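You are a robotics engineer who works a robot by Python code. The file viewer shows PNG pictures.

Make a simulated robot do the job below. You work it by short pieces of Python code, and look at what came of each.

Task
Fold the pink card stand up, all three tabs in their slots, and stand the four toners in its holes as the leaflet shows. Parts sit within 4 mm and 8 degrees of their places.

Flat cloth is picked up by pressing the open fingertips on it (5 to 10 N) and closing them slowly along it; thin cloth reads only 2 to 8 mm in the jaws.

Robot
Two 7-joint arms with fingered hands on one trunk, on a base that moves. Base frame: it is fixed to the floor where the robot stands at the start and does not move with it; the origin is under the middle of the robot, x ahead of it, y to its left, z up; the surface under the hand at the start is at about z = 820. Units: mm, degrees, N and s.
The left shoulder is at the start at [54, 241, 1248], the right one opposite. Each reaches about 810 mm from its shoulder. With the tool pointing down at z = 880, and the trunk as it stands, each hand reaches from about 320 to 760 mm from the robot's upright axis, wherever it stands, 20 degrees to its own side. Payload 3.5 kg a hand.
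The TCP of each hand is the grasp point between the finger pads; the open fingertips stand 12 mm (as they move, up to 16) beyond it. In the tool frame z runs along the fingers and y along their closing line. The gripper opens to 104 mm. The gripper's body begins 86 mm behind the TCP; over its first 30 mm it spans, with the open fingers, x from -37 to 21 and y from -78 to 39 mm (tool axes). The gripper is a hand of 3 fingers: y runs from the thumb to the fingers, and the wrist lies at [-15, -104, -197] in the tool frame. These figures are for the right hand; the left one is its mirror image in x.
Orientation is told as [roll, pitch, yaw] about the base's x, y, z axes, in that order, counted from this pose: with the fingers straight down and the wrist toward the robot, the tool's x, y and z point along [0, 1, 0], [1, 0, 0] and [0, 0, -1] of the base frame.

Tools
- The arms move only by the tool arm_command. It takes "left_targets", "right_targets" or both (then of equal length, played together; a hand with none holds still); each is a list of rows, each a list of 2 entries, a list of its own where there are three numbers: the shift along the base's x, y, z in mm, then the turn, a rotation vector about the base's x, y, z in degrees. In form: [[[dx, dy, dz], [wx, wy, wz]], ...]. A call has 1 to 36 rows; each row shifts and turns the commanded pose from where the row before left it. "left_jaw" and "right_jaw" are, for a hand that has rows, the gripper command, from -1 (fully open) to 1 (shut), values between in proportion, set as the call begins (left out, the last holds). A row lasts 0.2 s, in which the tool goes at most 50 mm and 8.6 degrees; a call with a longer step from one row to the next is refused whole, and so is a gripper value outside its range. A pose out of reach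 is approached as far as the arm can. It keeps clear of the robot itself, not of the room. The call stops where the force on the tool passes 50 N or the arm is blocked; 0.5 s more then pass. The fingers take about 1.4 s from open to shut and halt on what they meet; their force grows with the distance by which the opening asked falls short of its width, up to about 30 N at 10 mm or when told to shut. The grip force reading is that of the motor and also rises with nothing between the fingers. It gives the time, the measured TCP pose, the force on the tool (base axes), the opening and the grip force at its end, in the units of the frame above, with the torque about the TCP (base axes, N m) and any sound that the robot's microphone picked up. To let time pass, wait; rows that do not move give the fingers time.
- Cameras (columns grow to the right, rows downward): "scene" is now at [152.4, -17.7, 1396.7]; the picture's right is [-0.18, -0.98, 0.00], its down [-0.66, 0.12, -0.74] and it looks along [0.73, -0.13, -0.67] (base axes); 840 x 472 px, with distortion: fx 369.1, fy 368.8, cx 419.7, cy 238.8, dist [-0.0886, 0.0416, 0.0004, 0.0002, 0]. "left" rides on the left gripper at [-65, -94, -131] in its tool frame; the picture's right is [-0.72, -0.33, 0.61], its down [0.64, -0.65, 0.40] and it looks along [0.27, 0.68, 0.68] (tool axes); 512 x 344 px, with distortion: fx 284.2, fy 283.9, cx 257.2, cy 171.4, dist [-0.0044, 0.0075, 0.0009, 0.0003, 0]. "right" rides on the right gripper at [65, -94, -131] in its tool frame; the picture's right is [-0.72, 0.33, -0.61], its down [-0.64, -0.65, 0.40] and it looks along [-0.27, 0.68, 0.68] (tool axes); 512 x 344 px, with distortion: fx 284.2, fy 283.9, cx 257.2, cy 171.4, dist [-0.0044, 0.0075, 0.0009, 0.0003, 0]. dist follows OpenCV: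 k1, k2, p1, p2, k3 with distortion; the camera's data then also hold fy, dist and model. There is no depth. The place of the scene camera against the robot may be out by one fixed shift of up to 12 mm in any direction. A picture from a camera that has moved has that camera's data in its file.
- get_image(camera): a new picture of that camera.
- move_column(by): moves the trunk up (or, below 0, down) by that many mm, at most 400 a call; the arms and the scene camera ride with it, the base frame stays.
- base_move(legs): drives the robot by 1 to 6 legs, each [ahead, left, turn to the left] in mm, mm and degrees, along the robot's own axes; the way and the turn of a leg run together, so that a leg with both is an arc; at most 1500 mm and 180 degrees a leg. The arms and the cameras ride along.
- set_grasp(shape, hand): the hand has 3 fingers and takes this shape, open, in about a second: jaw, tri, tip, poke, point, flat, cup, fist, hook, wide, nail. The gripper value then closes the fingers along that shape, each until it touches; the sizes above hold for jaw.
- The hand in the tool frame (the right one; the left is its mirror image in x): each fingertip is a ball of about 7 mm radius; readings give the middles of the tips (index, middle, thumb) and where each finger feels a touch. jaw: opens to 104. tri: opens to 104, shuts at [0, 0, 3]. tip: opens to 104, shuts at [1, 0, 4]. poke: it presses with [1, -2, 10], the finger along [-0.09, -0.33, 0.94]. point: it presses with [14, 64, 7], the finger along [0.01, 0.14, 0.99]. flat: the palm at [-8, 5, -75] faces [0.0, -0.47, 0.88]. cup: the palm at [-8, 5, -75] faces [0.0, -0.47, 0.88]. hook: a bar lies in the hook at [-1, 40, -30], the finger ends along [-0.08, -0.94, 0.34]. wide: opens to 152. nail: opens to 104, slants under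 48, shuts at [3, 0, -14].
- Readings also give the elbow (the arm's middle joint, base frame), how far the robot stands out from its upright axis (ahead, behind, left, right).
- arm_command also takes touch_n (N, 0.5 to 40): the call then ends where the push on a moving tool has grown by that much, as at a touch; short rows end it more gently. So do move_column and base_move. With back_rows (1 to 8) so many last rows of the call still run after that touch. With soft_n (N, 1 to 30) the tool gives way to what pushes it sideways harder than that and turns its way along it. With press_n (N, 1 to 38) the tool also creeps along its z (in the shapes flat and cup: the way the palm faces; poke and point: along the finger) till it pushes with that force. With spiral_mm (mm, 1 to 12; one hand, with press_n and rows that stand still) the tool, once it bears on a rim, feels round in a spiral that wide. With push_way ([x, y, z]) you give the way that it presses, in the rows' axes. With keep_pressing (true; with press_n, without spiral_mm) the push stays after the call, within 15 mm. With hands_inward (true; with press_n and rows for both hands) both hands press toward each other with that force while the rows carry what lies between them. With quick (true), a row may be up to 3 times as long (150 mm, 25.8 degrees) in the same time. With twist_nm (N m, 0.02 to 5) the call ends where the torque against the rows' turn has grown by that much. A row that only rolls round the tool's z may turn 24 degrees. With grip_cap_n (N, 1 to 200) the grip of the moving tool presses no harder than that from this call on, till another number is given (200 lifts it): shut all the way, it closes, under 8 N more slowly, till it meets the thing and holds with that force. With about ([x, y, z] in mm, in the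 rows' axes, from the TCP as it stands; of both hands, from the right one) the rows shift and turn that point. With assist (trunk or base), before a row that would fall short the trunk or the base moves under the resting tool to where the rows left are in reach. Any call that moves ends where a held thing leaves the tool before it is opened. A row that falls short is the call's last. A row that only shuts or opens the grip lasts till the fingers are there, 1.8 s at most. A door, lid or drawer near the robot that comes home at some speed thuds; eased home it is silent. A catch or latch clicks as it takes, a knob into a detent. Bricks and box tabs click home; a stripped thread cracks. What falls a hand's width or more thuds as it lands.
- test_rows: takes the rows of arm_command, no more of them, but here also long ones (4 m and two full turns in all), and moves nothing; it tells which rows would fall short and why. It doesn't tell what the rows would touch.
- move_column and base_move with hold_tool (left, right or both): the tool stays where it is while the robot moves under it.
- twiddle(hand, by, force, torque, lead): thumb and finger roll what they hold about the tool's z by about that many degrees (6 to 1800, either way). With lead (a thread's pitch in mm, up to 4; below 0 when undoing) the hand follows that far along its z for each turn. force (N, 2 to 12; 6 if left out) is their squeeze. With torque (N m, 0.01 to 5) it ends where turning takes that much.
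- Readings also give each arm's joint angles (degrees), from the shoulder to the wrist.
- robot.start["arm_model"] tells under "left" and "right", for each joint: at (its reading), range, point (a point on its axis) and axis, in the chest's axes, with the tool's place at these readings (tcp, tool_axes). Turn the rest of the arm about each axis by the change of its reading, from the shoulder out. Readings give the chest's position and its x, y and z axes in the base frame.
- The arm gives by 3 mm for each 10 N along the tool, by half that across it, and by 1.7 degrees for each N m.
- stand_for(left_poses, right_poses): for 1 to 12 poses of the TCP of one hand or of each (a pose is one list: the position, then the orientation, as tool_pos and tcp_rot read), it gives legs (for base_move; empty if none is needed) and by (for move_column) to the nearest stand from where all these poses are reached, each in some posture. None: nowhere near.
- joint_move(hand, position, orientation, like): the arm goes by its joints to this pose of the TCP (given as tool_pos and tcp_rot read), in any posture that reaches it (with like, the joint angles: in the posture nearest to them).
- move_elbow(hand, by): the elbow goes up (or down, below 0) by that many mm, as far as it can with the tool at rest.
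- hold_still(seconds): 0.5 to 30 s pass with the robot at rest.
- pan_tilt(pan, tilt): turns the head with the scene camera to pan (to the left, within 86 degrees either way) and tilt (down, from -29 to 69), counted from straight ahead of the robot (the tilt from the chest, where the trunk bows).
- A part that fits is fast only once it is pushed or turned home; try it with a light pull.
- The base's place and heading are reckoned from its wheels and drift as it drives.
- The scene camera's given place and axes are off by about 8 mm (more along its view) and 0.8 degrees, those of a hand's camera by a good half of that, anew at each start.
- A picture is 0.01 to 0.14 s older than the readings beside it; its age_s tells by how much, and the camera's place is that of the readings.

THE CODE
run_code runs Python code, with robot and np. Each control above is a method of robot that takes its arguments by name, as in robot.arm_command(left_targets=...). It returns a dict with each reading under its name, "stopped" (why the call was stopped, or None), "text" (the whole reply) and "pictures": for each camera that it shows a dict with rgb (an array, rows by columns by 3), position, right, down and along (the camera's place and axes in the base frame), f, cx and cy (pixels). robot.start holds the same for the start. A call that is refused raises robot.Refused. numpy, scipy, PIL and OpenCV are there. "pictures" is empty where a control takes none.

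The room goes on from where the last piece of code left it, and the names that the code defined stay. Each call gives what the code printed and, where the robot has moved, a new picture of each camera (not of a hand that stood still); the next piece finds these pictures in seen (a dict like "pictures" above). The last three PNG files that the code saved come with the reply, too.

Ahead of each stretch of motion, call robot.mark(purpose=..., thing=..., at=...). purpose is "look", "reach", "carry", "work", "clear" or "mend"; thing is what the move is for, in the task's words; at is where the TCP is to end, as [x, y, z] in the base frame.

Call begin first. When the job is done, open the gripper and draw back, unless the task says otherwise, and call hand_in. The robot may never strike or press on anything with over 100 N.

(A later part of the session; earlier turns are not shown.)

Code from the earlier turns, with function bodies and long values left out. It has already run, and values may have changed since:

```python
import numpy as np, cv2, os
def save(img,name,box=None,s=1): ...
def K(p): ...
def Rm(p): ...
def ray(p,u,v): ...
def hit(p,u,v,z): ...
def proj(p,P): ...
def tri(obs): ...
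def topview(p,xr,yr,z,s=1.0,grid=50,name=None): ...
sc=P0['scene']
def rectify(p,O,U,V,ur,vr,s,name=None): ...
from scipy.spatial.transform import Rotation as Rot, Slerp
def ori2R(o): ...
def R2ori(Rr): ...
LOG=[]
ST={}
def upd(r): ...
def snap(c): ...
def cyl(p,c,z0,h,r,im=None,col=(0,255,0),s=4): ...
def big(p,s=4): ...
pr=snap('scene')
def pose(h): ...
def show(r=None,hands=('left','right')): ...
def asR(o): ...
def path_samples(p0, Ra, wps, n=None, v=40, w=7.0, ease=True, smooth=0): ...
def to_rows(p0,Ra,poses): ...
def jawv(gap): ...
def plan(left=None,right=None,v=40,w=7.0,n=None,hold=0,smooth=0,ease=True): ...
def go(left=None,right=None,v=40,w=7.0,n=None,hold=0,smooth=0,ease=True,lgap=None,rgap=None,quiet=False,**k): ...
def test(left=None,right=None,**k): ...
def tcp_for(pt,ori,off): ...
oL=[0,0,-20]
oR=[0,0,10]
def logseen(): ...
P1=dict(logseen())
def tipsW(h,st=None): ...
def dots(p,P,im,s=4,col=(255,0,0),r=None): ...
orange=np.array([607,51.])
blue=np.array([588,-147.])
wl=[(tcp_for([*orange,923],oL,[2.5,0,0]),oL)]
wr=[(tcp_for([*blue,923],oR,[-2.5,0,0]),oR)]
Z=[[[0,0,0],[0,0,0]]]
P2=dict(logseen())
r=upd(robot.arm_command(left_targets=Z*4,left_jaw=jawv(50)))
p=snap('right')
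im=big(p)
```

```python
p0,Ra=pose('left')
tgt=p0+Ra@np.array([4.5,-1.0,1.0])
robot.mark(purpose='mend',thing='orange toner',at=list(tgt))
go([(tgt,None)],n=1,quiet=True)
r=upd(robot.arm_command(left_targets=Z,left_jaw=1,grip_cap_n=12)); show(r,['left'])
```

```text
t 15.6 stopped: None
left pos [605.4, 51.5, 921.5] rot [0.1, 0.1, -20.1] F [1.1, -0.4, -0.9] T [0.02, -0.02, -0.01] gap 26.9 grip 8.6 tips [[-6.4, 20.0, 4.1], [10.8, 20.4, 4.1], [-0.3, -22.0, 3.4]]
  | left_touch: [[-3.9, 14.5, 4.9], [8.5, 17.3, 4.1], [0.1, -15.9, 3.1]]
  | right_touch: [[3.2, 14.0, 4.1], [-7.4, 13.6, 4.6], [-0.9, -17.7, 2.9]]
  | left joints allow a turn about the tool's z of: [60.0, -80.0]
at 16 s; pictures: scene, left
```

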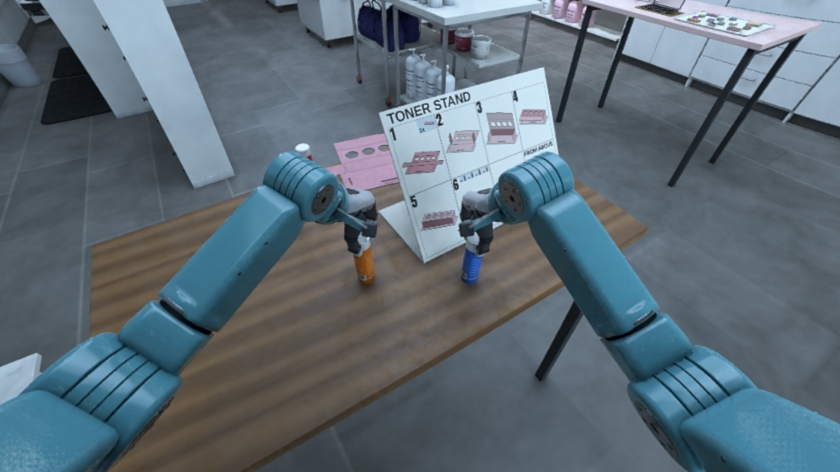

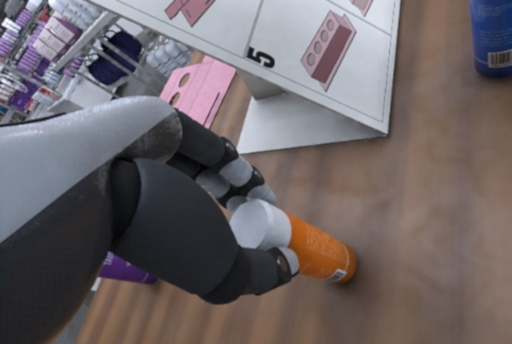

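```python
CMD={}
def resync():
    for h in('left','right'): CMD[h]=(np.array(ST[h+'_tool_pos'],float), ori2R(ST[h+'_tcp_rot']))
resync()
def meas(h): return np.array(ST[h+'_tool_pos'],float), ori2R(ST[h+'_tcp_rot'])
def pose(h): return CMD[h]
def arm(kw,quiet=False,**k):
    r=upd(robot.arm_command(**kw,**k))
    hs=[h for h in('left','right') if h+'_targets' in kw]
    for h in hs:
        p,Ra=CMD[h]
        for d,w in kw[h+'_targets']:
            p=p+np.array(d); Ra=Rot.from_rotvec(np.radians(w)).as_matrix()@Ra
        pm,Rm_=meas(h)
        if r['stopped'] or np.linalg.norm(pm-p)>5 or any(x in k for x in('press_n','soft_n','about')): CMD[h]=(pm,Rm_)
        else: CMD[h]=(p,Ra)
    if not quiet: show(r,hs)
    return r
def go(left=None,right=None,v=40,w=7.0,n=None,hold=0,smooth=0,ease=True,lgap=None,rgap=None,quiet=False,**k):
    kw=plan(left,right,v,w,n,hold,smooth,ease)
    if lgap is not None: kw['left_jaw']=jawv(lgap)
    if rgap is not None: kw['right_jaw']=jawv(rgap)
    return arm(kw,quiet,**k)
wl=[(pose('left')[0]+[0,0,45],None),([540,90,1030],[0,0,-15]),([440,150,1045],[0,0,-10])]
wr=[(pose('right')[0]+[0,0,45],None),([530,-148,1030],[0,0,10]),([440,-150,1045],[0,0,10])]
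robot.mark(purpose='carry',thing='orange and blue toners',at=[440,-150,1045])
r=go(wl,wr,v=35,smooth=1,hold=2); print(r['text'])
def nl(P): 
    a=np.radians(26); return np.round([P[0]*np.cos(a)+P[1]*np.sin(a),-P[0]*np.sin(a)+P[1]*np.cos(a)])
b=hit(sc,326,106,0); d=ray(sc,312,14); t=np.linalg.norm(b[:2]-sc['position'][:2])/np.linalg.norm(d[:2]); H=sc['position'][2]+d[2]*t
print('trolley leg',b,'height',H)
for uv in [(408,42),(500,24),(300,4)]: X=hit(sc,*uv,H); print(X.round(),nl(X))
for uv,z in [((520,390),0),((161,219),0),((202,204),0)]: X=hit(sc,*uv,z); print(X.round(),nl(X))
for uv in [(647,229),(582,181),(91,247),(240,197)]: X=hit(P2['scene'],*uv,822); print('table',X.round(),nl(X))
for uv in [(555,140),(600,190),(700,235),(800,250)]: X=hit(pr,*uv,650); print('round',X.round(),nl(X))
```

```text
t 18.0 stopped: None
left pos [440.1, 152.8, 1046.8] rot [-0.3, -0.1, -10.2] F [0.2, -0.5, -0.9] T [-0.01, 0.04, 0.01] gap 25.2 grip 11.5 tips [[-5.7, 17.9, 4.2], [12.6, 21.6, 4.1], [-1.3, -21.5, 3.2]]
right pos [440.2, -150.1, 1045.7] rot [0.0, 0.0, 10.1] F [1.0, 0.0, -0.8] T [0.01, 0.04, -0.03] gap 26.4 grip 11.9 tips [[5.7, 18.9, 4.2], [-11.0, 19.0, 4.4], [-0.2, -22.6, 3.5]]
  | left_touch: [[-4.8, 14.1, 4.1], [10.8, 15.6, 3.9], [0.3, -15.3, 2.7]]
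  | right_touch: [[4.3, 14.4, 3.6], [-8.4, 14.3, 4.2], [-0.6, -18.7, 3.0]]
  | left joints allow a turn about the tool's z of: [230.0, -100.0]
  | right joints allow a turn about the tool's z of: [100.0, -230.0]
time_s: 18.0
left_tool_pos: [440.1, 152.8, 1046.8]
left_tcp_rot: [-0.3, -0.1, -10.2]
left_force: [0.2, -0.5, -0.9]
left_mean force: [-0.56, -0.01, -0.43]
left_ft_torque: [-0.01, 0.04, 0.01]
left_finger_gap: 25.2
left_grasp_force: 11.5
left_shape: jaw
left_fingertips: [[-5.7, 17.9, 4.2], [12.6, 21.6, 4.1], [-1.3, -21.5, 3.2]]
left_touch: [[-4.8, 14.1, 4.1], [10.8, 15.6, 3.9], [0.3, -15.3, 2.7]]
left_joint angles: [47.4, 31.1, -35.1, 131.8, 35.4, -108.9, 44.6]
left_elbow: [248.6, 382.3, 1065.6]
right_tool_pos: [440.2, -150.1, 1045.7]
right_tcp_rot: [0.0, 0.0, 10.1]
right_force: [1.0, 0.0, -0.8]
right_mean force: [-0.15, -0.1, -0.68]
right_ft_torque: [0.01, 0.04, -0.03]
right_finger_gap: 26.4
right_grasp_force: 11.9
right_shape: jaw
right_fingertips: [[5.7, 18.9, 4.2], [-11.0, 19.0, 4.4], [-0.2, -22.6, 3.5]]
right_touch: [[4.3, 14.4, 3.6], [-8.4, 14.3, 4.2], [-0.6, -18.7, 3.0]]
right_joint angles: [41.1, 20.8, -26.5, 131.7, 26.1, -115.6, 33.2]
right_elbow: [241.9, -336.9, 1029.0]
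left joints allow a turn about the tool's z of: [230.0, -100.0]
right joints allow a turn about the tool's z of: [100.0, -230.0]
trunk travel left (down, up): [-344.0, 410.0]
robot x, y, heading: [-0.5, 3.6, 0.0]
stands out: [500.0, 240.0, 455.0, 404.0]
chest position: [34.8, 1.2, 1249.8]
chest axes: [[0.9955, 0.0, -0.0952], [0.0, 1.0, 0.0], [0.0952, 0.0, 0.9955]]
head pan, tilt: [-5.0, 45.0]
trolley leg [3685.98711789  261.04375395    0.        ] height 790.8198049327997
[2627. -386.  791.] [ 2191. -1499.]
[ 3034. -1138.   791.] [ 2228. -2353.]
[4200.  387.  791.] [ 3945. -1493.]
[ 725. -521.    0.] [ 424. -786.]
[2129. 1262.    0.] [2467.  201.]
[2244. 1041.    0.] [2473.  -48.]
table [ 705. -585.  822.] [ 377. -835.]
table [ 897. -506.  822.] [ 585. -848.]
table [758. 677. 822.] [978. 276.]
table [908. 380. 822.] [982. -56.]
round [  470. -1984.   650.] [ -448. -1989.]
round [  169. -1574.   650.] [ -538. -1488.]
round [ -198. -1446.   650.] [ -812. -1213.]
round [ -488. -1531.   650.] [-1109. -1162.]
at 18 s; pictures: scene, right, left
```

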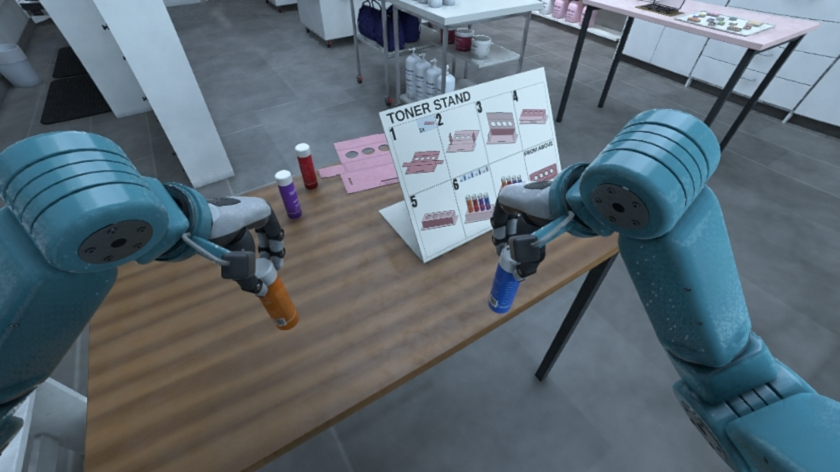

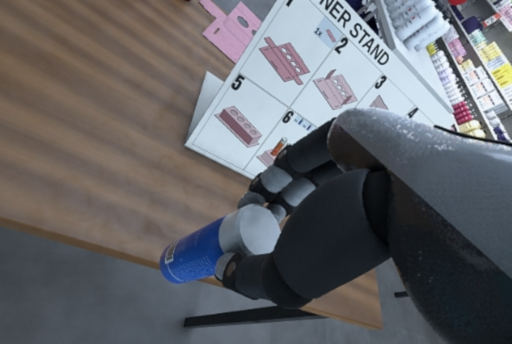

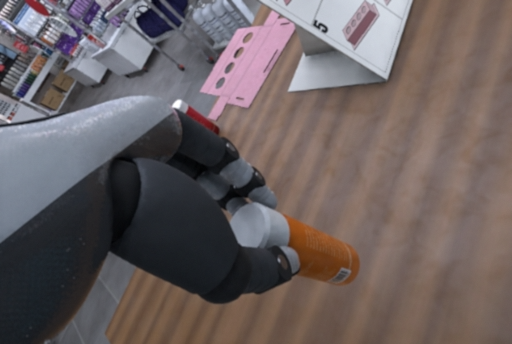

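```python
logseen()
def capc(h):
    T=np.array(ST[h+'_fingertips'])[:,:2]
    A=2*(T[1:]-T[0]); b=(T[1:]**2).sum(1)-(T[0]**2).sum(); c=np.linalg.solve(A,b); return c.round(1),round(float(np.linalg.norm(T[0]-c)),1)
print(capc('left'),capc('right'))
for i in range(2):
    r=upd(robot.hold_still(seconds=1.5)); print(capc('left'),capc('right'),ST['left_grasp_force'],ST['left_fingertips'])
```

```text
(array([ 7.6, -0.6]), 22.7) (array([-2.8, -1.1]), 21.7)
(array([ 7.3, -0.4]), 22.4) (array([-2.8, -1.1]), 21.7) 12.3 [[-5.7, 17.9, 4.2], [10.7, 21.8, 3.8], [-0.3, -21.5, 3.3]]
(array([ 7.3, -0.4]), 22.4) (array([-2.8, -1.1]), 21.7) 12.5 [[-5.7, 17.9, 4.2], [10.7, 21.8, 3.8], [-0.3, -21.5, 3.3]]
at 21 s; pictures: scene
```

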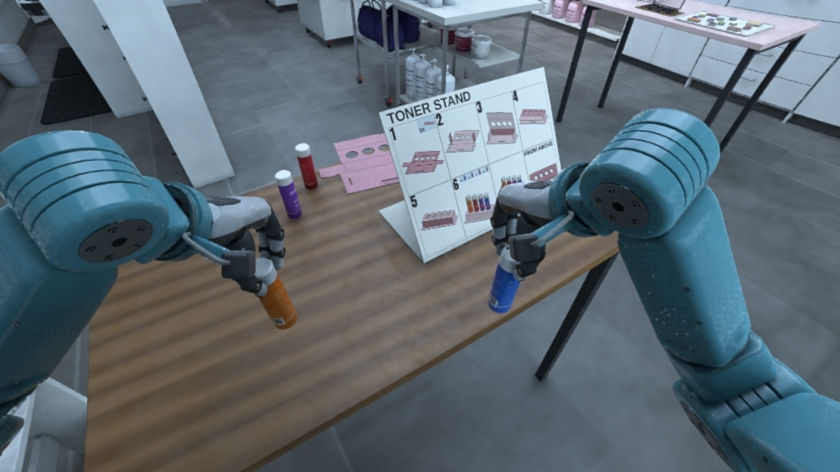

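```python
def se2leg(a,b):
    th=np.radians(a[2]); d=np.array(b[:2])-np.array(a[:2]); d=np.array([[np.cos(th),np.sin(th)],[-np.sin(th),np.cos(th)]])@d
    w=np.radians(b[2]-a[2])
    if abs(w)<1e-6: return [float(d[0]),float(d[1]),0.]
    V=np.array([[np.sin(w),-(1-np.cos(w))],[1-np.cos(w),np.sin(w)]])/w
    x=np.linalg.solve(V,d); return [float(x[0]),float(x[1]),float(np.degrees(w))]
def fromnl(n,l,t):
    a=np.radians(26); return [n*np.cos(a)-l*np.sin(a),n*np.sin(a)+l*np.cos(a),t+26]
W=[ST['robot x, y, heading'],fromnl(-70,-450,-90),fromnl(-70,-860,-90),fromnl(420,-1350,0),fromnl(900,-1350,0)]
legs=[se2leg(W[i],W[i+1]) for i in range(len(W)-1)]; print(np.round(legs),np.round(W))
robot.mark(purpose='carry',thing='orange and blue toners',at=[1050,-150,1045])
r=upd(robot.base_move(legs=legs)); resync(); show(r); print(ST['robot x, y, heading'],capc('left'),capc('right'))
```

```text
[[ 366. -317.  -64.]
 [ 410.   -0.    0.]
 [ 770.    0.   90.]
 [ 480.   -0.    0.]] [[   -0.     4.     0.]
 [  134.  -435.   -64.]
 [  314.  -804.   -64.]
 [  969. -1029.    26.]
 [ 1401.  -819.    26.]]
t 32.7 stopped: None
left pos [1746.8, -459.0, 1047.0] rot [-0.3, 0.0, 16.6] F [-0.3, 0.6, -1.1] T [0.02, 0.01, 0.0] gap 25.8 grip 11.8 tips [[-7.4, 18.4, 3.6], [10.7, 21.8, 3.8], [-1.1, -21.9, 3.3]]
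right pos [1882.5, -728.5, 1047.4] rot [-0.2, -0.3, 36.9] F [-1.0, 0.9, -0.8] T [-0.01, 0.0, -0.02] gap 24.5 grip 12.3 tips [[5.6, 16.7, 3.8], [-11.0, 16.8, 4.1], [-0.2, -23.7, 3.3]]
  | left_touch: [[-4.2, 14.3, 3.9], [10.0, 15.6, 3.2], [1.0, -16.0, 2.7]]
  | right_touch: [[4.8, 13.8, 4.1], [-8.8, 14.9, 4.1], [-1.2, -18.7, 3.0]]
  | cut short: leg 1, 3
[1421.4, -793.1, 26.8] (array([ 5.5, -0.2]), 22.6) (array([-2.8, -2.7]), 21.2)
at 33 s; pictures: scene, right, left
```

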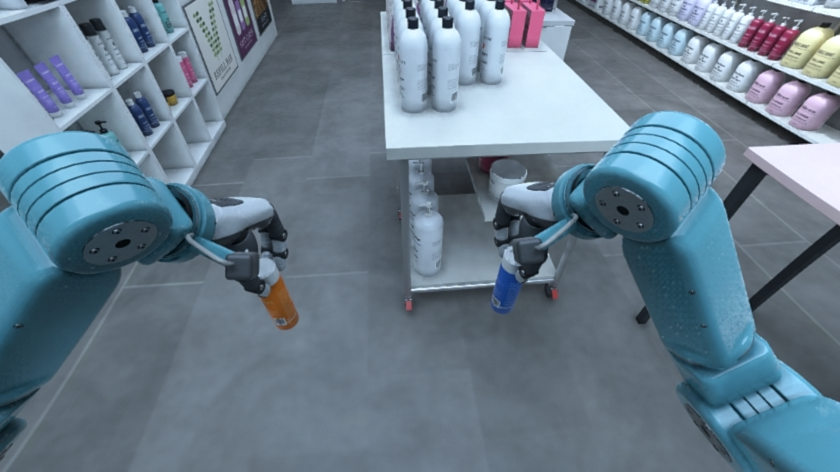

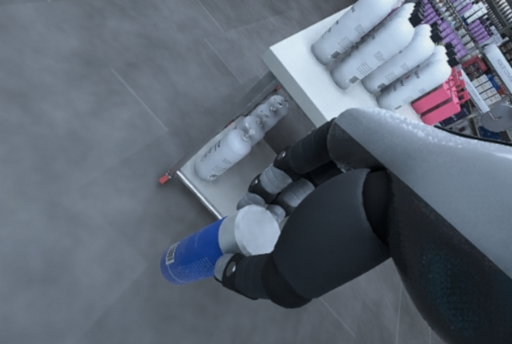

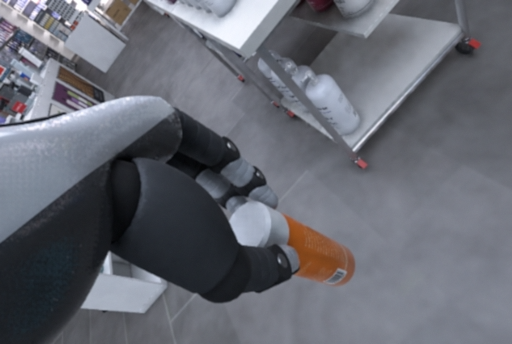

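```python
logseen(); print(r['text'][-400:])
p=seen['scene']
for uv,z in [((409,308),0),((553,298),0),((387,151),830),((643,322),0),((190,185),0)]: X=hit(p,*uv,z); print(X.round(),nl(X))
cur=ST['robot x, y, heading']; print(nl(cur))
W=[cur,fromnl(1440,-900,90),fromnl(1475,-515,170)]
legs=[se2leg(W[i],W[i+1]) for i in range(len(W)-1)]; print(np.round(legs),np.round(W))
robot.mark(purpose='carry',thing='orange and blue toners',at=[1090,210,1045])
r=upd(robot.base_move(legs=legs)); resync(); show(r); print(ST['robot x, y, heading'],capc('left'),capc('right'))
```

```text
les: [41.0, 20.8, -26.6, 131.8, 25.8, -115.5, 33.2]
right_elbow: [1790.2, -985.7, 1031.4]
trunk travel left (down, up): [-344.0, 410.0]
robot x, y, heading: [1421.4, -793.1, 26.8]
stands out: [500.0, 240.0, 455.0, 404.0]
chest position: [1452.8, -776.8, 1249.8]
chest axes: [[0.8891, 0.4478, -0.0944], [-0.4498, 0.8931, 0.0], [0.0843, 0.0424, 0.9955]]
head pan, tilt: [-5.0, 45.0]
cut short: leg 1, 3
[2428. -335.    0.] [ 2035. -1366.]
[2723. -937.   -0.] [ 2037. -2036.]
[2379. -307.  830.] [ 2003. -1318.]
[ 2736. -1338.     0.] [ 1873. -2402.]
[2765. 1351.    0.] [3.077e+03 2.000e+00]
[  930. -1336.]
[[ 741.  -63.   89.]
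 [ 296. -298.   80.]] [[1421. -793.   27.]
 [1689. -178.  116.]
 [1551.  184.  196.]]
t 40.5 stopped: None
left pos [1187.2, -38.6, 1046.1] rot [-0.3, 0.0, -179.2] F [0.5, 0.1, -0.9] T [0.0, 0.0, -0.01] gap 25.6 grip 12.2 tips [[-7.4, 18.4, 3.6], [10.7, 21.8, 3.8], [-1.9, -20.1, 2.5]]
right pos [1131.6, 256.7, 1046.5] rot [-0.1, -0.4, -158.9] F [0.1, 0.3, -1.5] T [0.01, -0.01, 0.0] gap 24.5 grip 12.2 tips [[5.6, 16.7, 3.8], [-11.0, 16.8, 4.1], [-0.6, -23.0, 3.7]]
  | left_touch: [[-3.8, 14.8, 3.6], [9.9, 16.4, 3.6], [0.0, -15.3, 3.7]]
  | right_touch: [[4.6, 14.0, 4.2], [-9.5, 14.4, 3.7], [-0.3, -19.0, 3.4]]
  | cut short: leg 1, 2
[1589.6, 192.8, -169.0] (array([5.3, 0.6]), 21.9) (array([-2.8, -2.3]), 20.8)
at 40 s; pictures: scene, right, left
```

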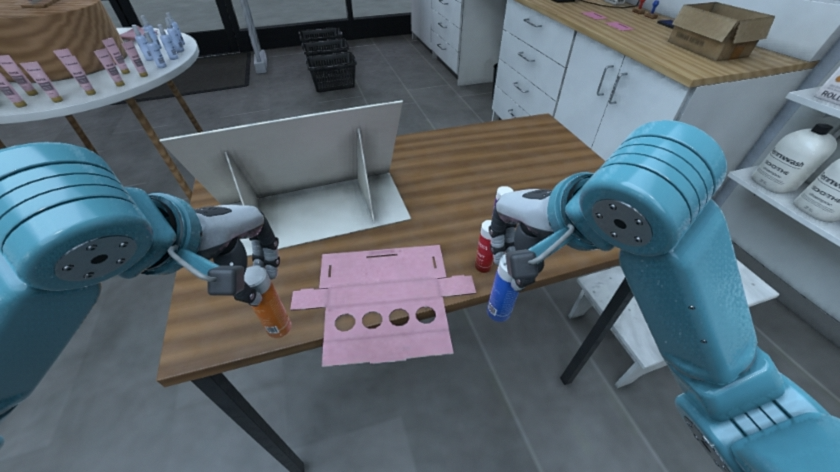

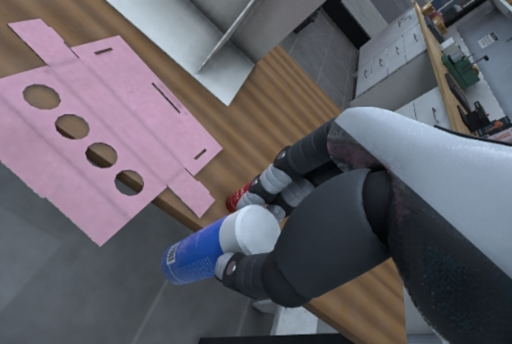

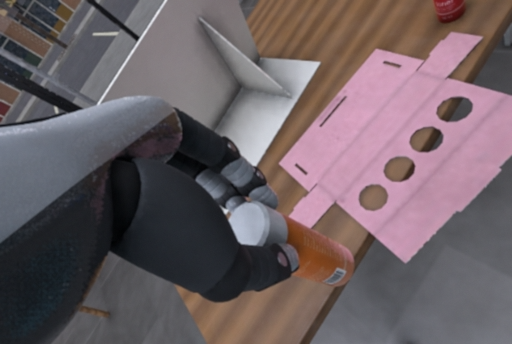

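```python
WX,WY,WH=ST['robot x, y, heading']
RW=Rot.from_euler('z',WH,degrees=True).as_matrix(); TW=np.array([WX,WY,0.])
def toW(P): return (np.array(P,float)-TW)@RW
def toB(P): return np.array(P,float)@RW.T+TW
def picW(p):
    if p.get('W'): return p
    q=dict(p); q['position']=toW(p['position'])
    for k in('right','down','along'): q[k]=np.array(p[k])@RW
    q['W']=True; return q
def meas(h,st=None):
    st=st or ST
    return toW(st[h+'_tool_pos']), RW.T@ori2R(st[h+'_tcp_rot'])
def resync():
    for h in('left','right'): CMD[h]=meas(h)
resync()
def tipsW(h,st=None):
    st=st or ST; p,Ra=meas(h,st); return p+np.array(st[h+'_fingertips'])@Ra.T
def rowsB(kw):
    o=dict(kw)
    for h in('left','right'):
        if h+'_targets' in kw: o[h+'_targets']=[[list(map(float,RW@np.array(d,float))),list(map(float,RW@np.array(w,float)))] for d,w in kw[h+'_targets']]
    return o
def show(r=None,hands=('left','right')):
    print('t',ST['time_s'],'stopped:',ST.get('stopped'))
    for h in hands:
        p,Ra=meas(h); F=ST.get(h+'_force')
        if r is not None and h+'_mean force' in r: F=r[h+'_mean force']
        print(h,'pos',p.round(1),'rot',R2ori(Ra).round(1),'F',(np.array(F)@RW).round(2),'T',(np.array(ST[h+'_ft_torque'])@RW).round(2),'gap',ST[h+'_finger_gap'],'grip',ST[h+'_grasp_force'],'\n   tipsW',tipsW(h).round(1).tolist(),'q',ST[h+'_joint angles'])
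        if r is not None and h+'_touch' in r:
            T=r[h+'_touch']
            try: print('   touchW',[None if t is None else (p+Ra@np.array(t,float)).round(1).tolist() for t in T])
            except Exception as e: print('   touch',T)
    if r is not None:
        known=('time_s','left_','right_','trunk travel','robot x','stands out','chest ','head pan','left joints','right joints')
        for ln in r['text'].split('\n'):
            if not ln.startswith(known): print('  |',ln)
def arm(kw,quiet=False,**k):
    k2=dict(k)
    for x in('push_way','about'):
        if x in k2: k2[x]=list(map(float,RW@np.array(k2[x],float)))
    r=upd(robot.arm_command(**rowsB(kw),**k2))
    hs=[h for h in('left','right') if h+'_targets' in kw]
    for h in hs:
        p,Ra=CMD[h]
        for d,w in kw[h+'_targets']:
            p=p+np.array(d); Ra=Rot.from_rotvec(np.radians(w)).as_matrix()@Ra
        pm,Rm_=meas(h)
        if r['stopped'] or np.linalg.norm(pm-p)>6 or any(x in k for x in('press_n','soft_n','about')): CMD[h]=(pm,Rm_)
        else: CMD[h]=(p,Ra)
    if not quiet: show(r,hs)
    return r
def test(left=None,right=None,**k):
    r=robot.test_rows(**rowsB(plan(left,right,**k))); print('\n'.join(l for l in r['text'].split('\n') if 'fingertips at' not in l)); return r
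def mark(purpose,thing,at): robot.mark(purpose=purpose,thing=thing,at=[float(a) for a in toB(at)])
LOG0=LOG; LOG=[]
def logseen():
    o={}
    for c,p in seen.items():
        o[c]=picW(p); LOG.append(dict(cam=c,p=o[c],st=dict(ST)))
    return o
def snap(c):
    r=robot.get_image(camera=c)
    for k,v in r.items():
        if k not in('pictures','text','stopped'): ST[k]=v
    p=picW(r['pictures'][c]); LOG.append(dict(cam=c,p=p,st=dict(ST))); return p
def avgsnap(c,n=6):
    ps=[picW(robot.get_image(camera=c)['pictures'][c]) for i in range(n)]
    p=dict(ps[-1]); p['rgb']=np.mean([q['rgb'].astype(float) for q in ps],0).round().astype(np.uint8)
    print('frame diff',np.abs(ps[0]['rgb'].astype(float)-ps[-1]['rgb']).mean())
    LOG.append(dict(cam=c,p=p,st=dict(ST))); return p
P3={c:avgsnap(c) for c in('scene','left','right')}
show()
topview(P3['scene'],(380,780),(-260,220),824,2.6,50,'a.png')
topview(P3['left'],(380,780),(-260,220),824,2.6,50,'b.png')
topview(P3['right'],(380,780),(-260,220),824,2.6,50,'c.png');
```

```text
frame diff 0.8005279795534033
frame diff 6.009220566860465
frame diff 3.628383902616279
t 40.5 stopped: None
left pos [ 439.2  150.4 1046.1] rot [ -0.3   0.  -10.2] F [-0.51 -0.   -0.9 ] T [ 0.    0.   -0.01] gap 25.6 grip 12.2 
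   tipsW [[456.0, 139.8, 1042.5], [462.5, 157.0, 1042.2], [419.0, 152.0, 1043.6]] q [47.4, 31.0, -35.0, 131.7, 35.5, -108.9, 44.5]
right pos [ 437.4 -150.1 1046.5] rot [-0.1 -0.4 10.1] F [-0.16 -0.28 -1.5 ] T [-0.01  0.01  0.  ] gap 24.5 grip 12.2 
   tipsW [[452.9, -141.7, 1042.8], [455.9, -158.0, 1042.5], [414.9, -154.7, 1042.6]] q [41.0, 20.8, -26.6, 131.8, 25.8, -115.4, 33.2]
at 40 s; pictures: a.png, b.png, c.png
```

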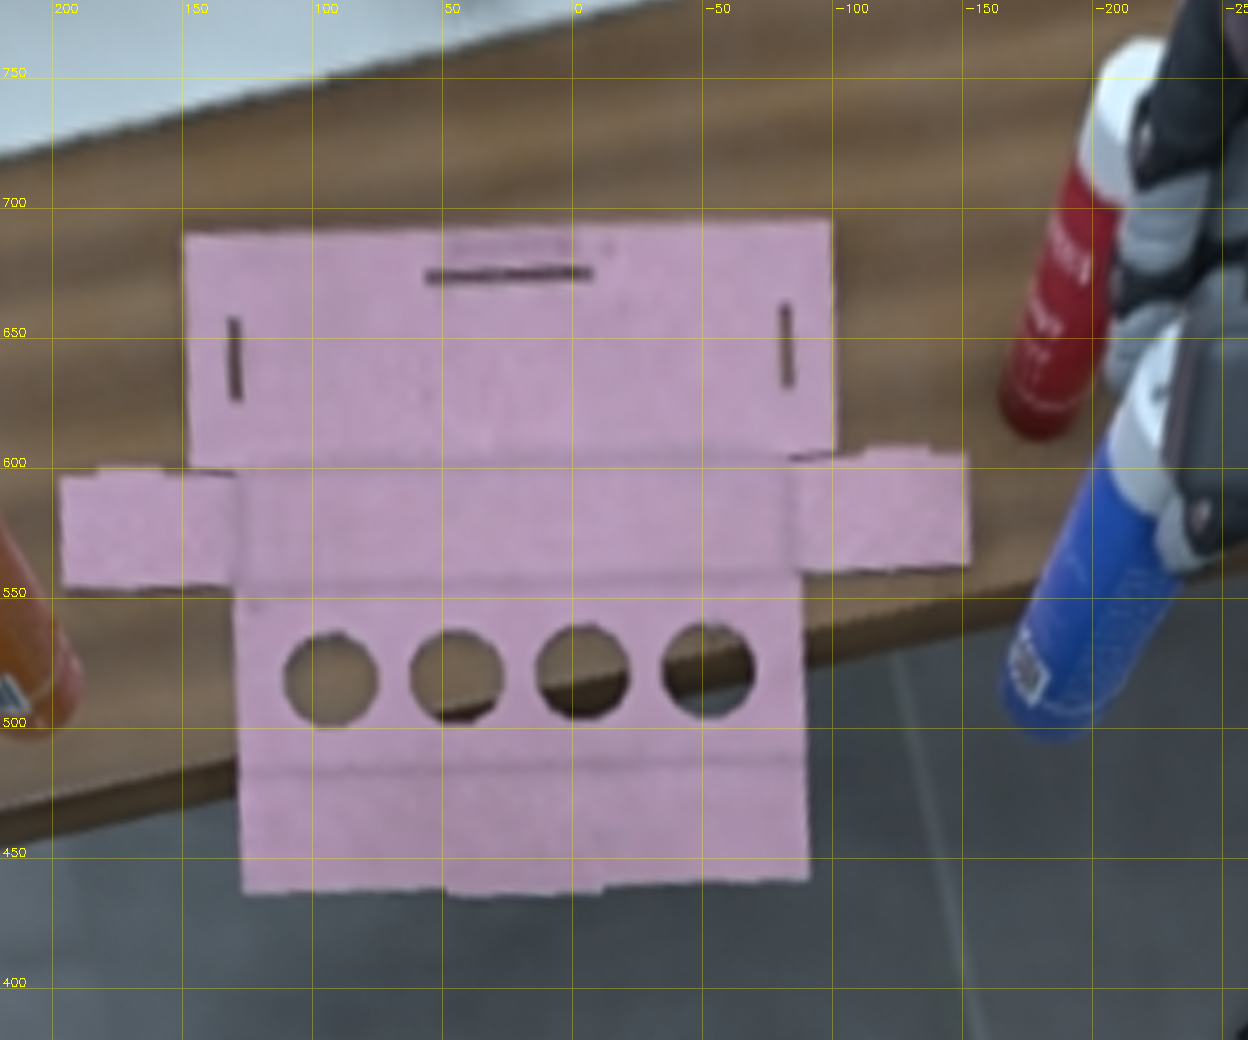

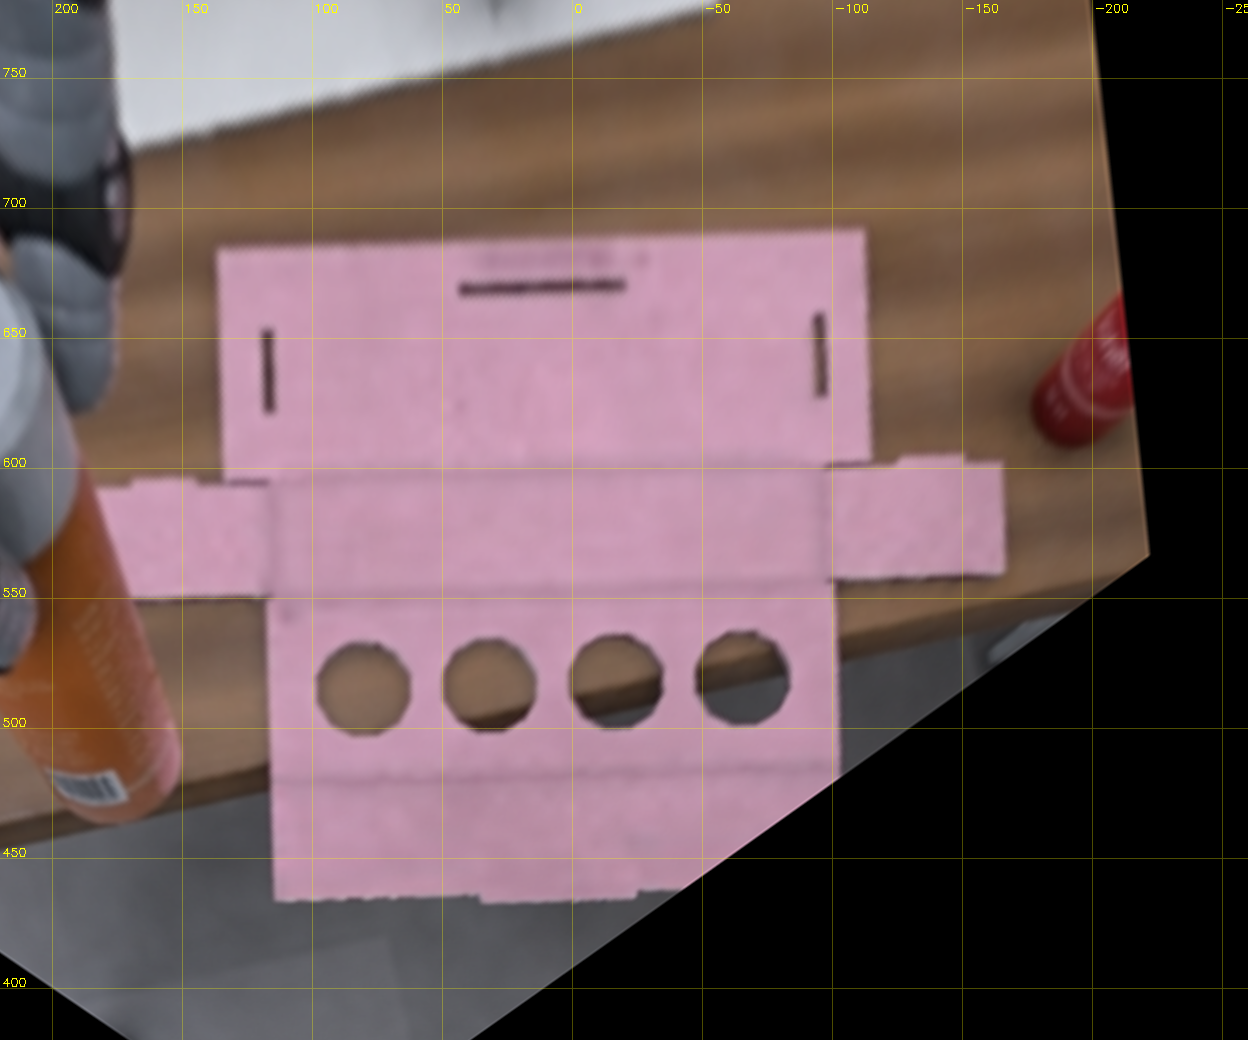

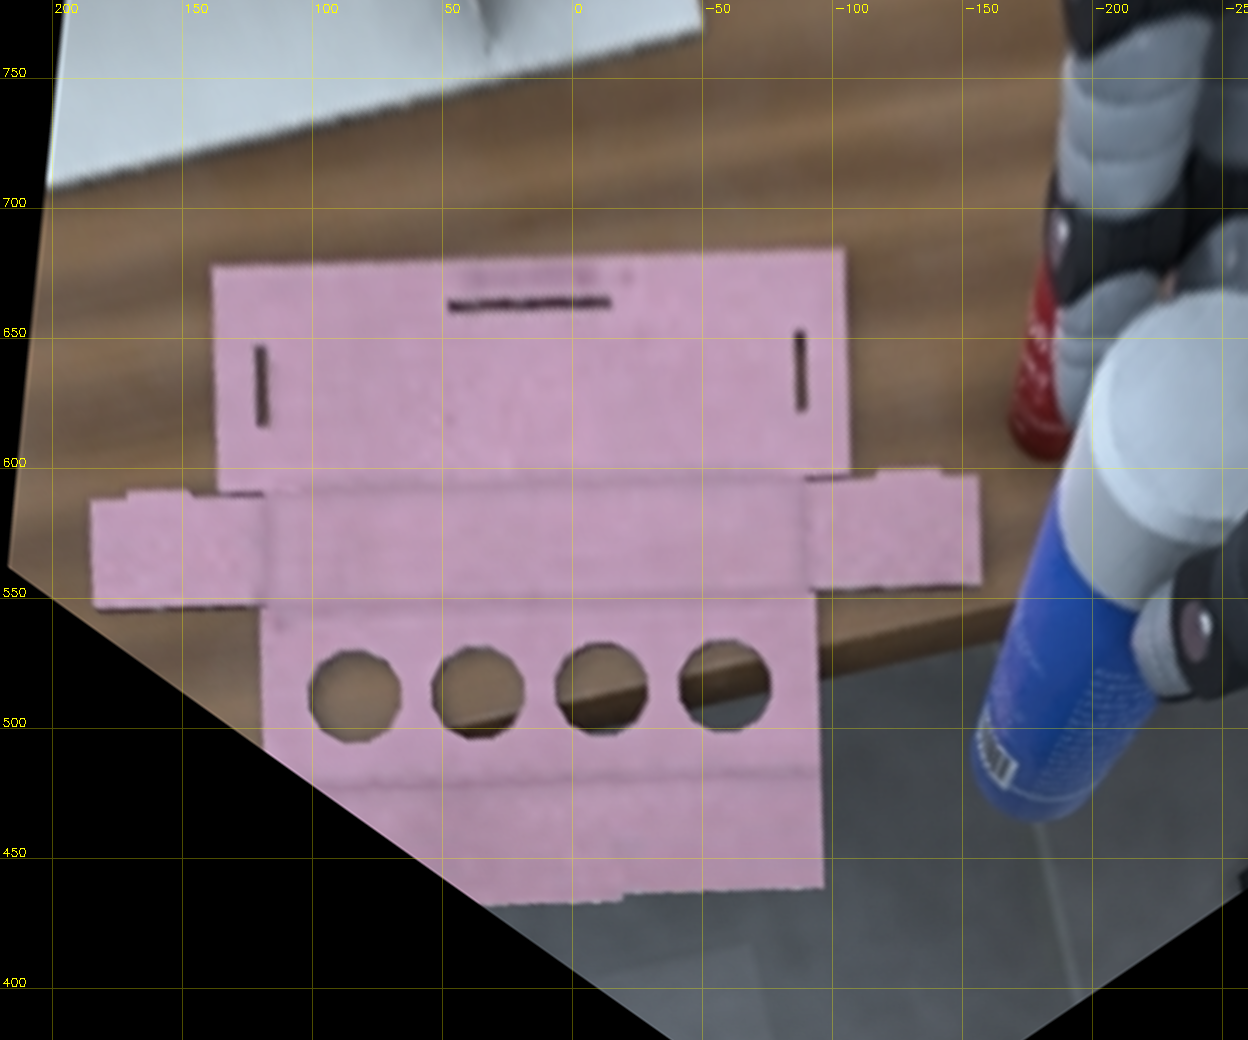

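```python
topview(P3['scene'],(300,1250),(-650,550),822,1.05,100,'a.png')
save(P3['right']['rgb'],'b.png',(0,0,260,260),5)
save(P3['left']['rgb'],'c.png',(260,0,512,270),5)
```

```text
at 40 s; pictures: a.png, b.png, c.png
```

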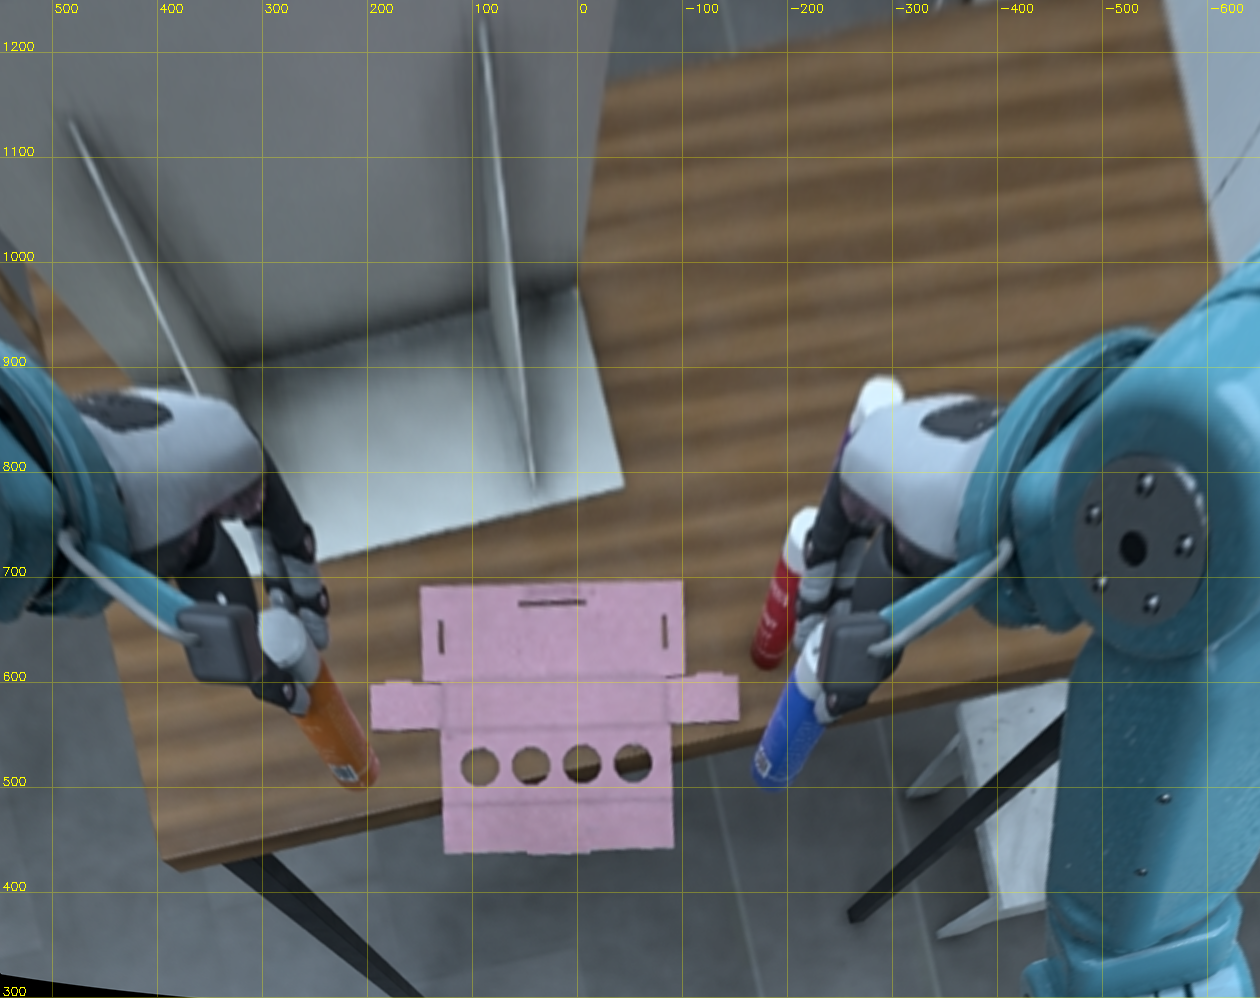

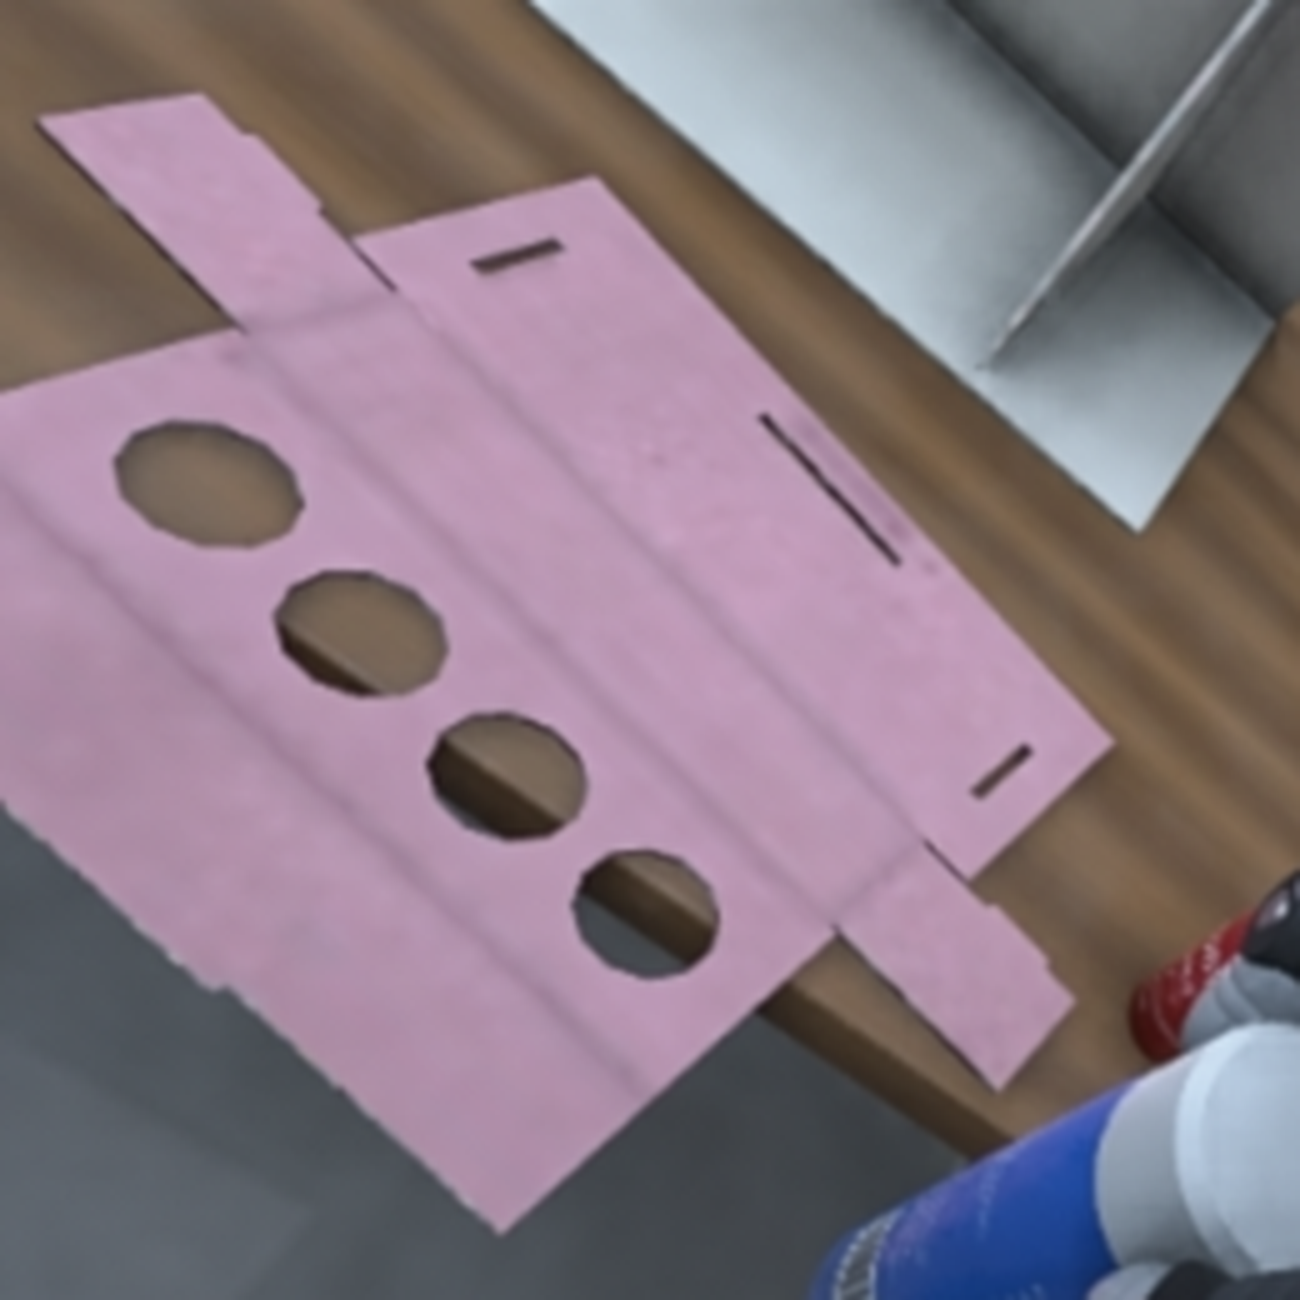

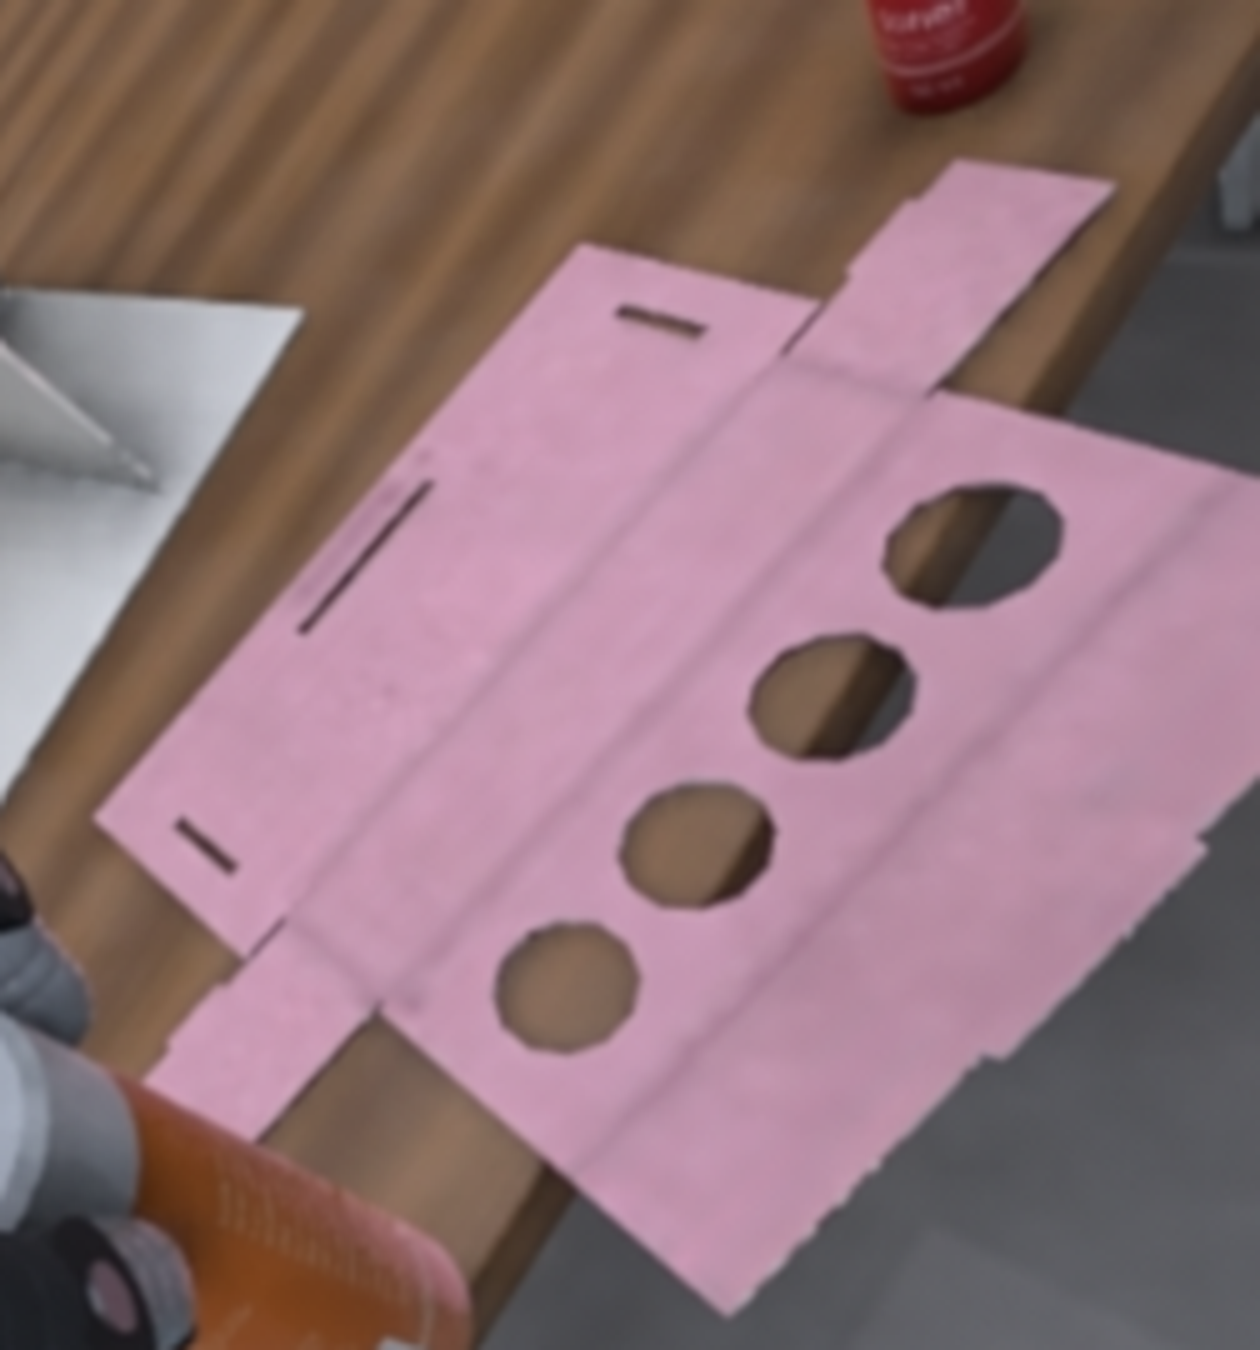

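```python
oL=[0,0,0]; oR=[0,0,-10]
wl=[([540,290,1020],[0,0,-3]),([585,338,975],oL),([587,340,931],oL)]
wr=[([570,-290,1030],[0,0,-5]),([642,-333,980],oR),([645,-335,933],oR)]
test(wl,wr)
mark('carry','orange and blue toners',[645,-335,923])
r=go(wl,wr,v=35,smooth=1,hold=0)
print(capc('left'),capc('right'))
```

```text
every row is in reach
t 43.1 stopped: None
left pos [585.3 340.2 929.5] rot [ 0.1 -0.2 -0. ] F [ 0.51  0.   -0.5 ] T [-0.03  0.02 -0.01] gap 25.2 grip 12.0 
   tipsW [[603.8, 333.3, 925.3], [607.1, 350.9, 925.8], [565.2, 338.3, 926.9]] q [42.5, 41.3, -28.6, 87.5, 38.2, -69.5, 20.6]
   touchW [[599.1, 337.0, 926.0], [602.8, 350.9, 926.5], [569.6, 340.1, 926.7]]
right pos [ 644.3 -335.7  932.9] rot [-0.1  0.1 -9.9] F [ 0.41  0.02 -0.5 ] T [-0.04 -0.02 -0.02] gap 24.5 grip 12.2 
   tipsW [[661.7, -333.1, 929.1], [658.9, -349.4, 928.8], [621.5, -332.3, 929.2]] q [51.2, 27.4, -24.6, 70.2, 24.4, -71.5, 21.8]
   touchW [[658.6, -333.5, 928.5], [656.3, -346.8, 929.1], [625.9, -333.4, 930.3]]
(array([5.6, 0.5]), 21.9) (array([-2.8, -2.3]), 20.8)
at 43 s; pictures: scene, right, left
```

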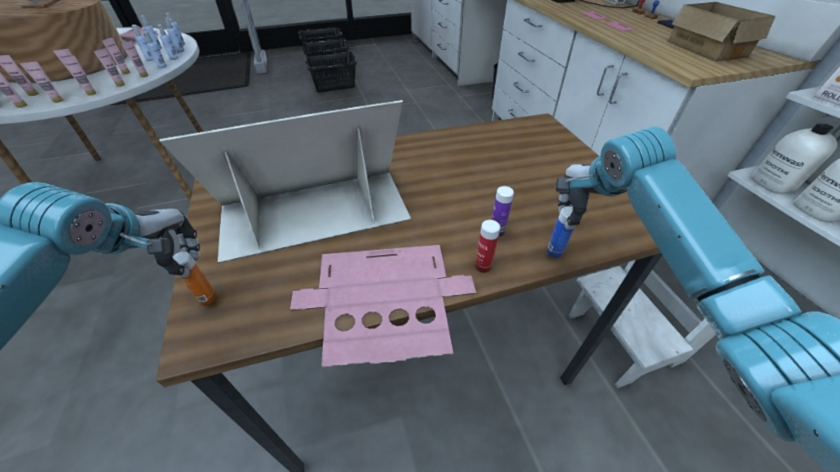

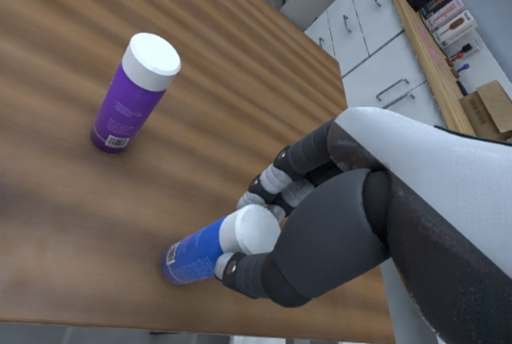

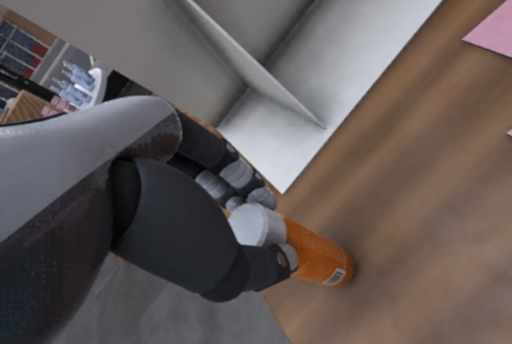

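```python
P4=logseen()
pL,pR=pose('left')[0],pose('right')[0]
mark('carry','orange and blue toners',[645,-335,922])
r=go([([*pL[:2],920.5],None)],[([*pR[:2],922.5],None)],n=4,ease=False,touch_n=2.5,hold=2)
```

```text
t 44.8 stopped: stopped in row 6 (left hand): the force on the tool changed by as much as was asked; the commanded pose now lies on the row's line, as far along as the tool got
left pos [586.7 339.5 923.1] rot [ 0.1 -0.2 -0. ] F [-0.12  0.28  1.74] T [-0.   -0.02 -0.02] gap 24.8 grip 12.0 
   tipsW [[604.2, 333.5, 918.8], [607.0, 351.7, 920.3], [567.3, 338.7, 919.5]] q [42.0, 40.9, -28.8, 86.8, 37.7, -68.5, 20.5]
   touchW [[600.0, 337.0, 919.2], [604.7, 350.1, 920.2], [572.8, 340.3, 920.0]]
right pos [ 647.  -337.3  922.9] rot [-0.1  0.1 -9.9] F [ 0.56 -0.28  0.99] T [ 0.03 -0.02  0.01] gap 24.5 grip 12.1 
   tipsW [[664.4, -334.6, 919.1], [661.7, -351.0, 918.8], [624.3, -333.9, 919.2]] q [50.8, 26.9, -24.8, 68.6, 24.1, -69.7, 21.5]
   touchW [[661.8, -334.8, 919.0], [659.1, -348.8, 919.1], [629.3, -335.2, 919.6]]
  | stopped in row 6 (left hand): the force on the tool changed by as much as was asked; the commanded pose now lies on the row's line, as far along as the tool got
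at 45 s; pictures: scene, right, left
```

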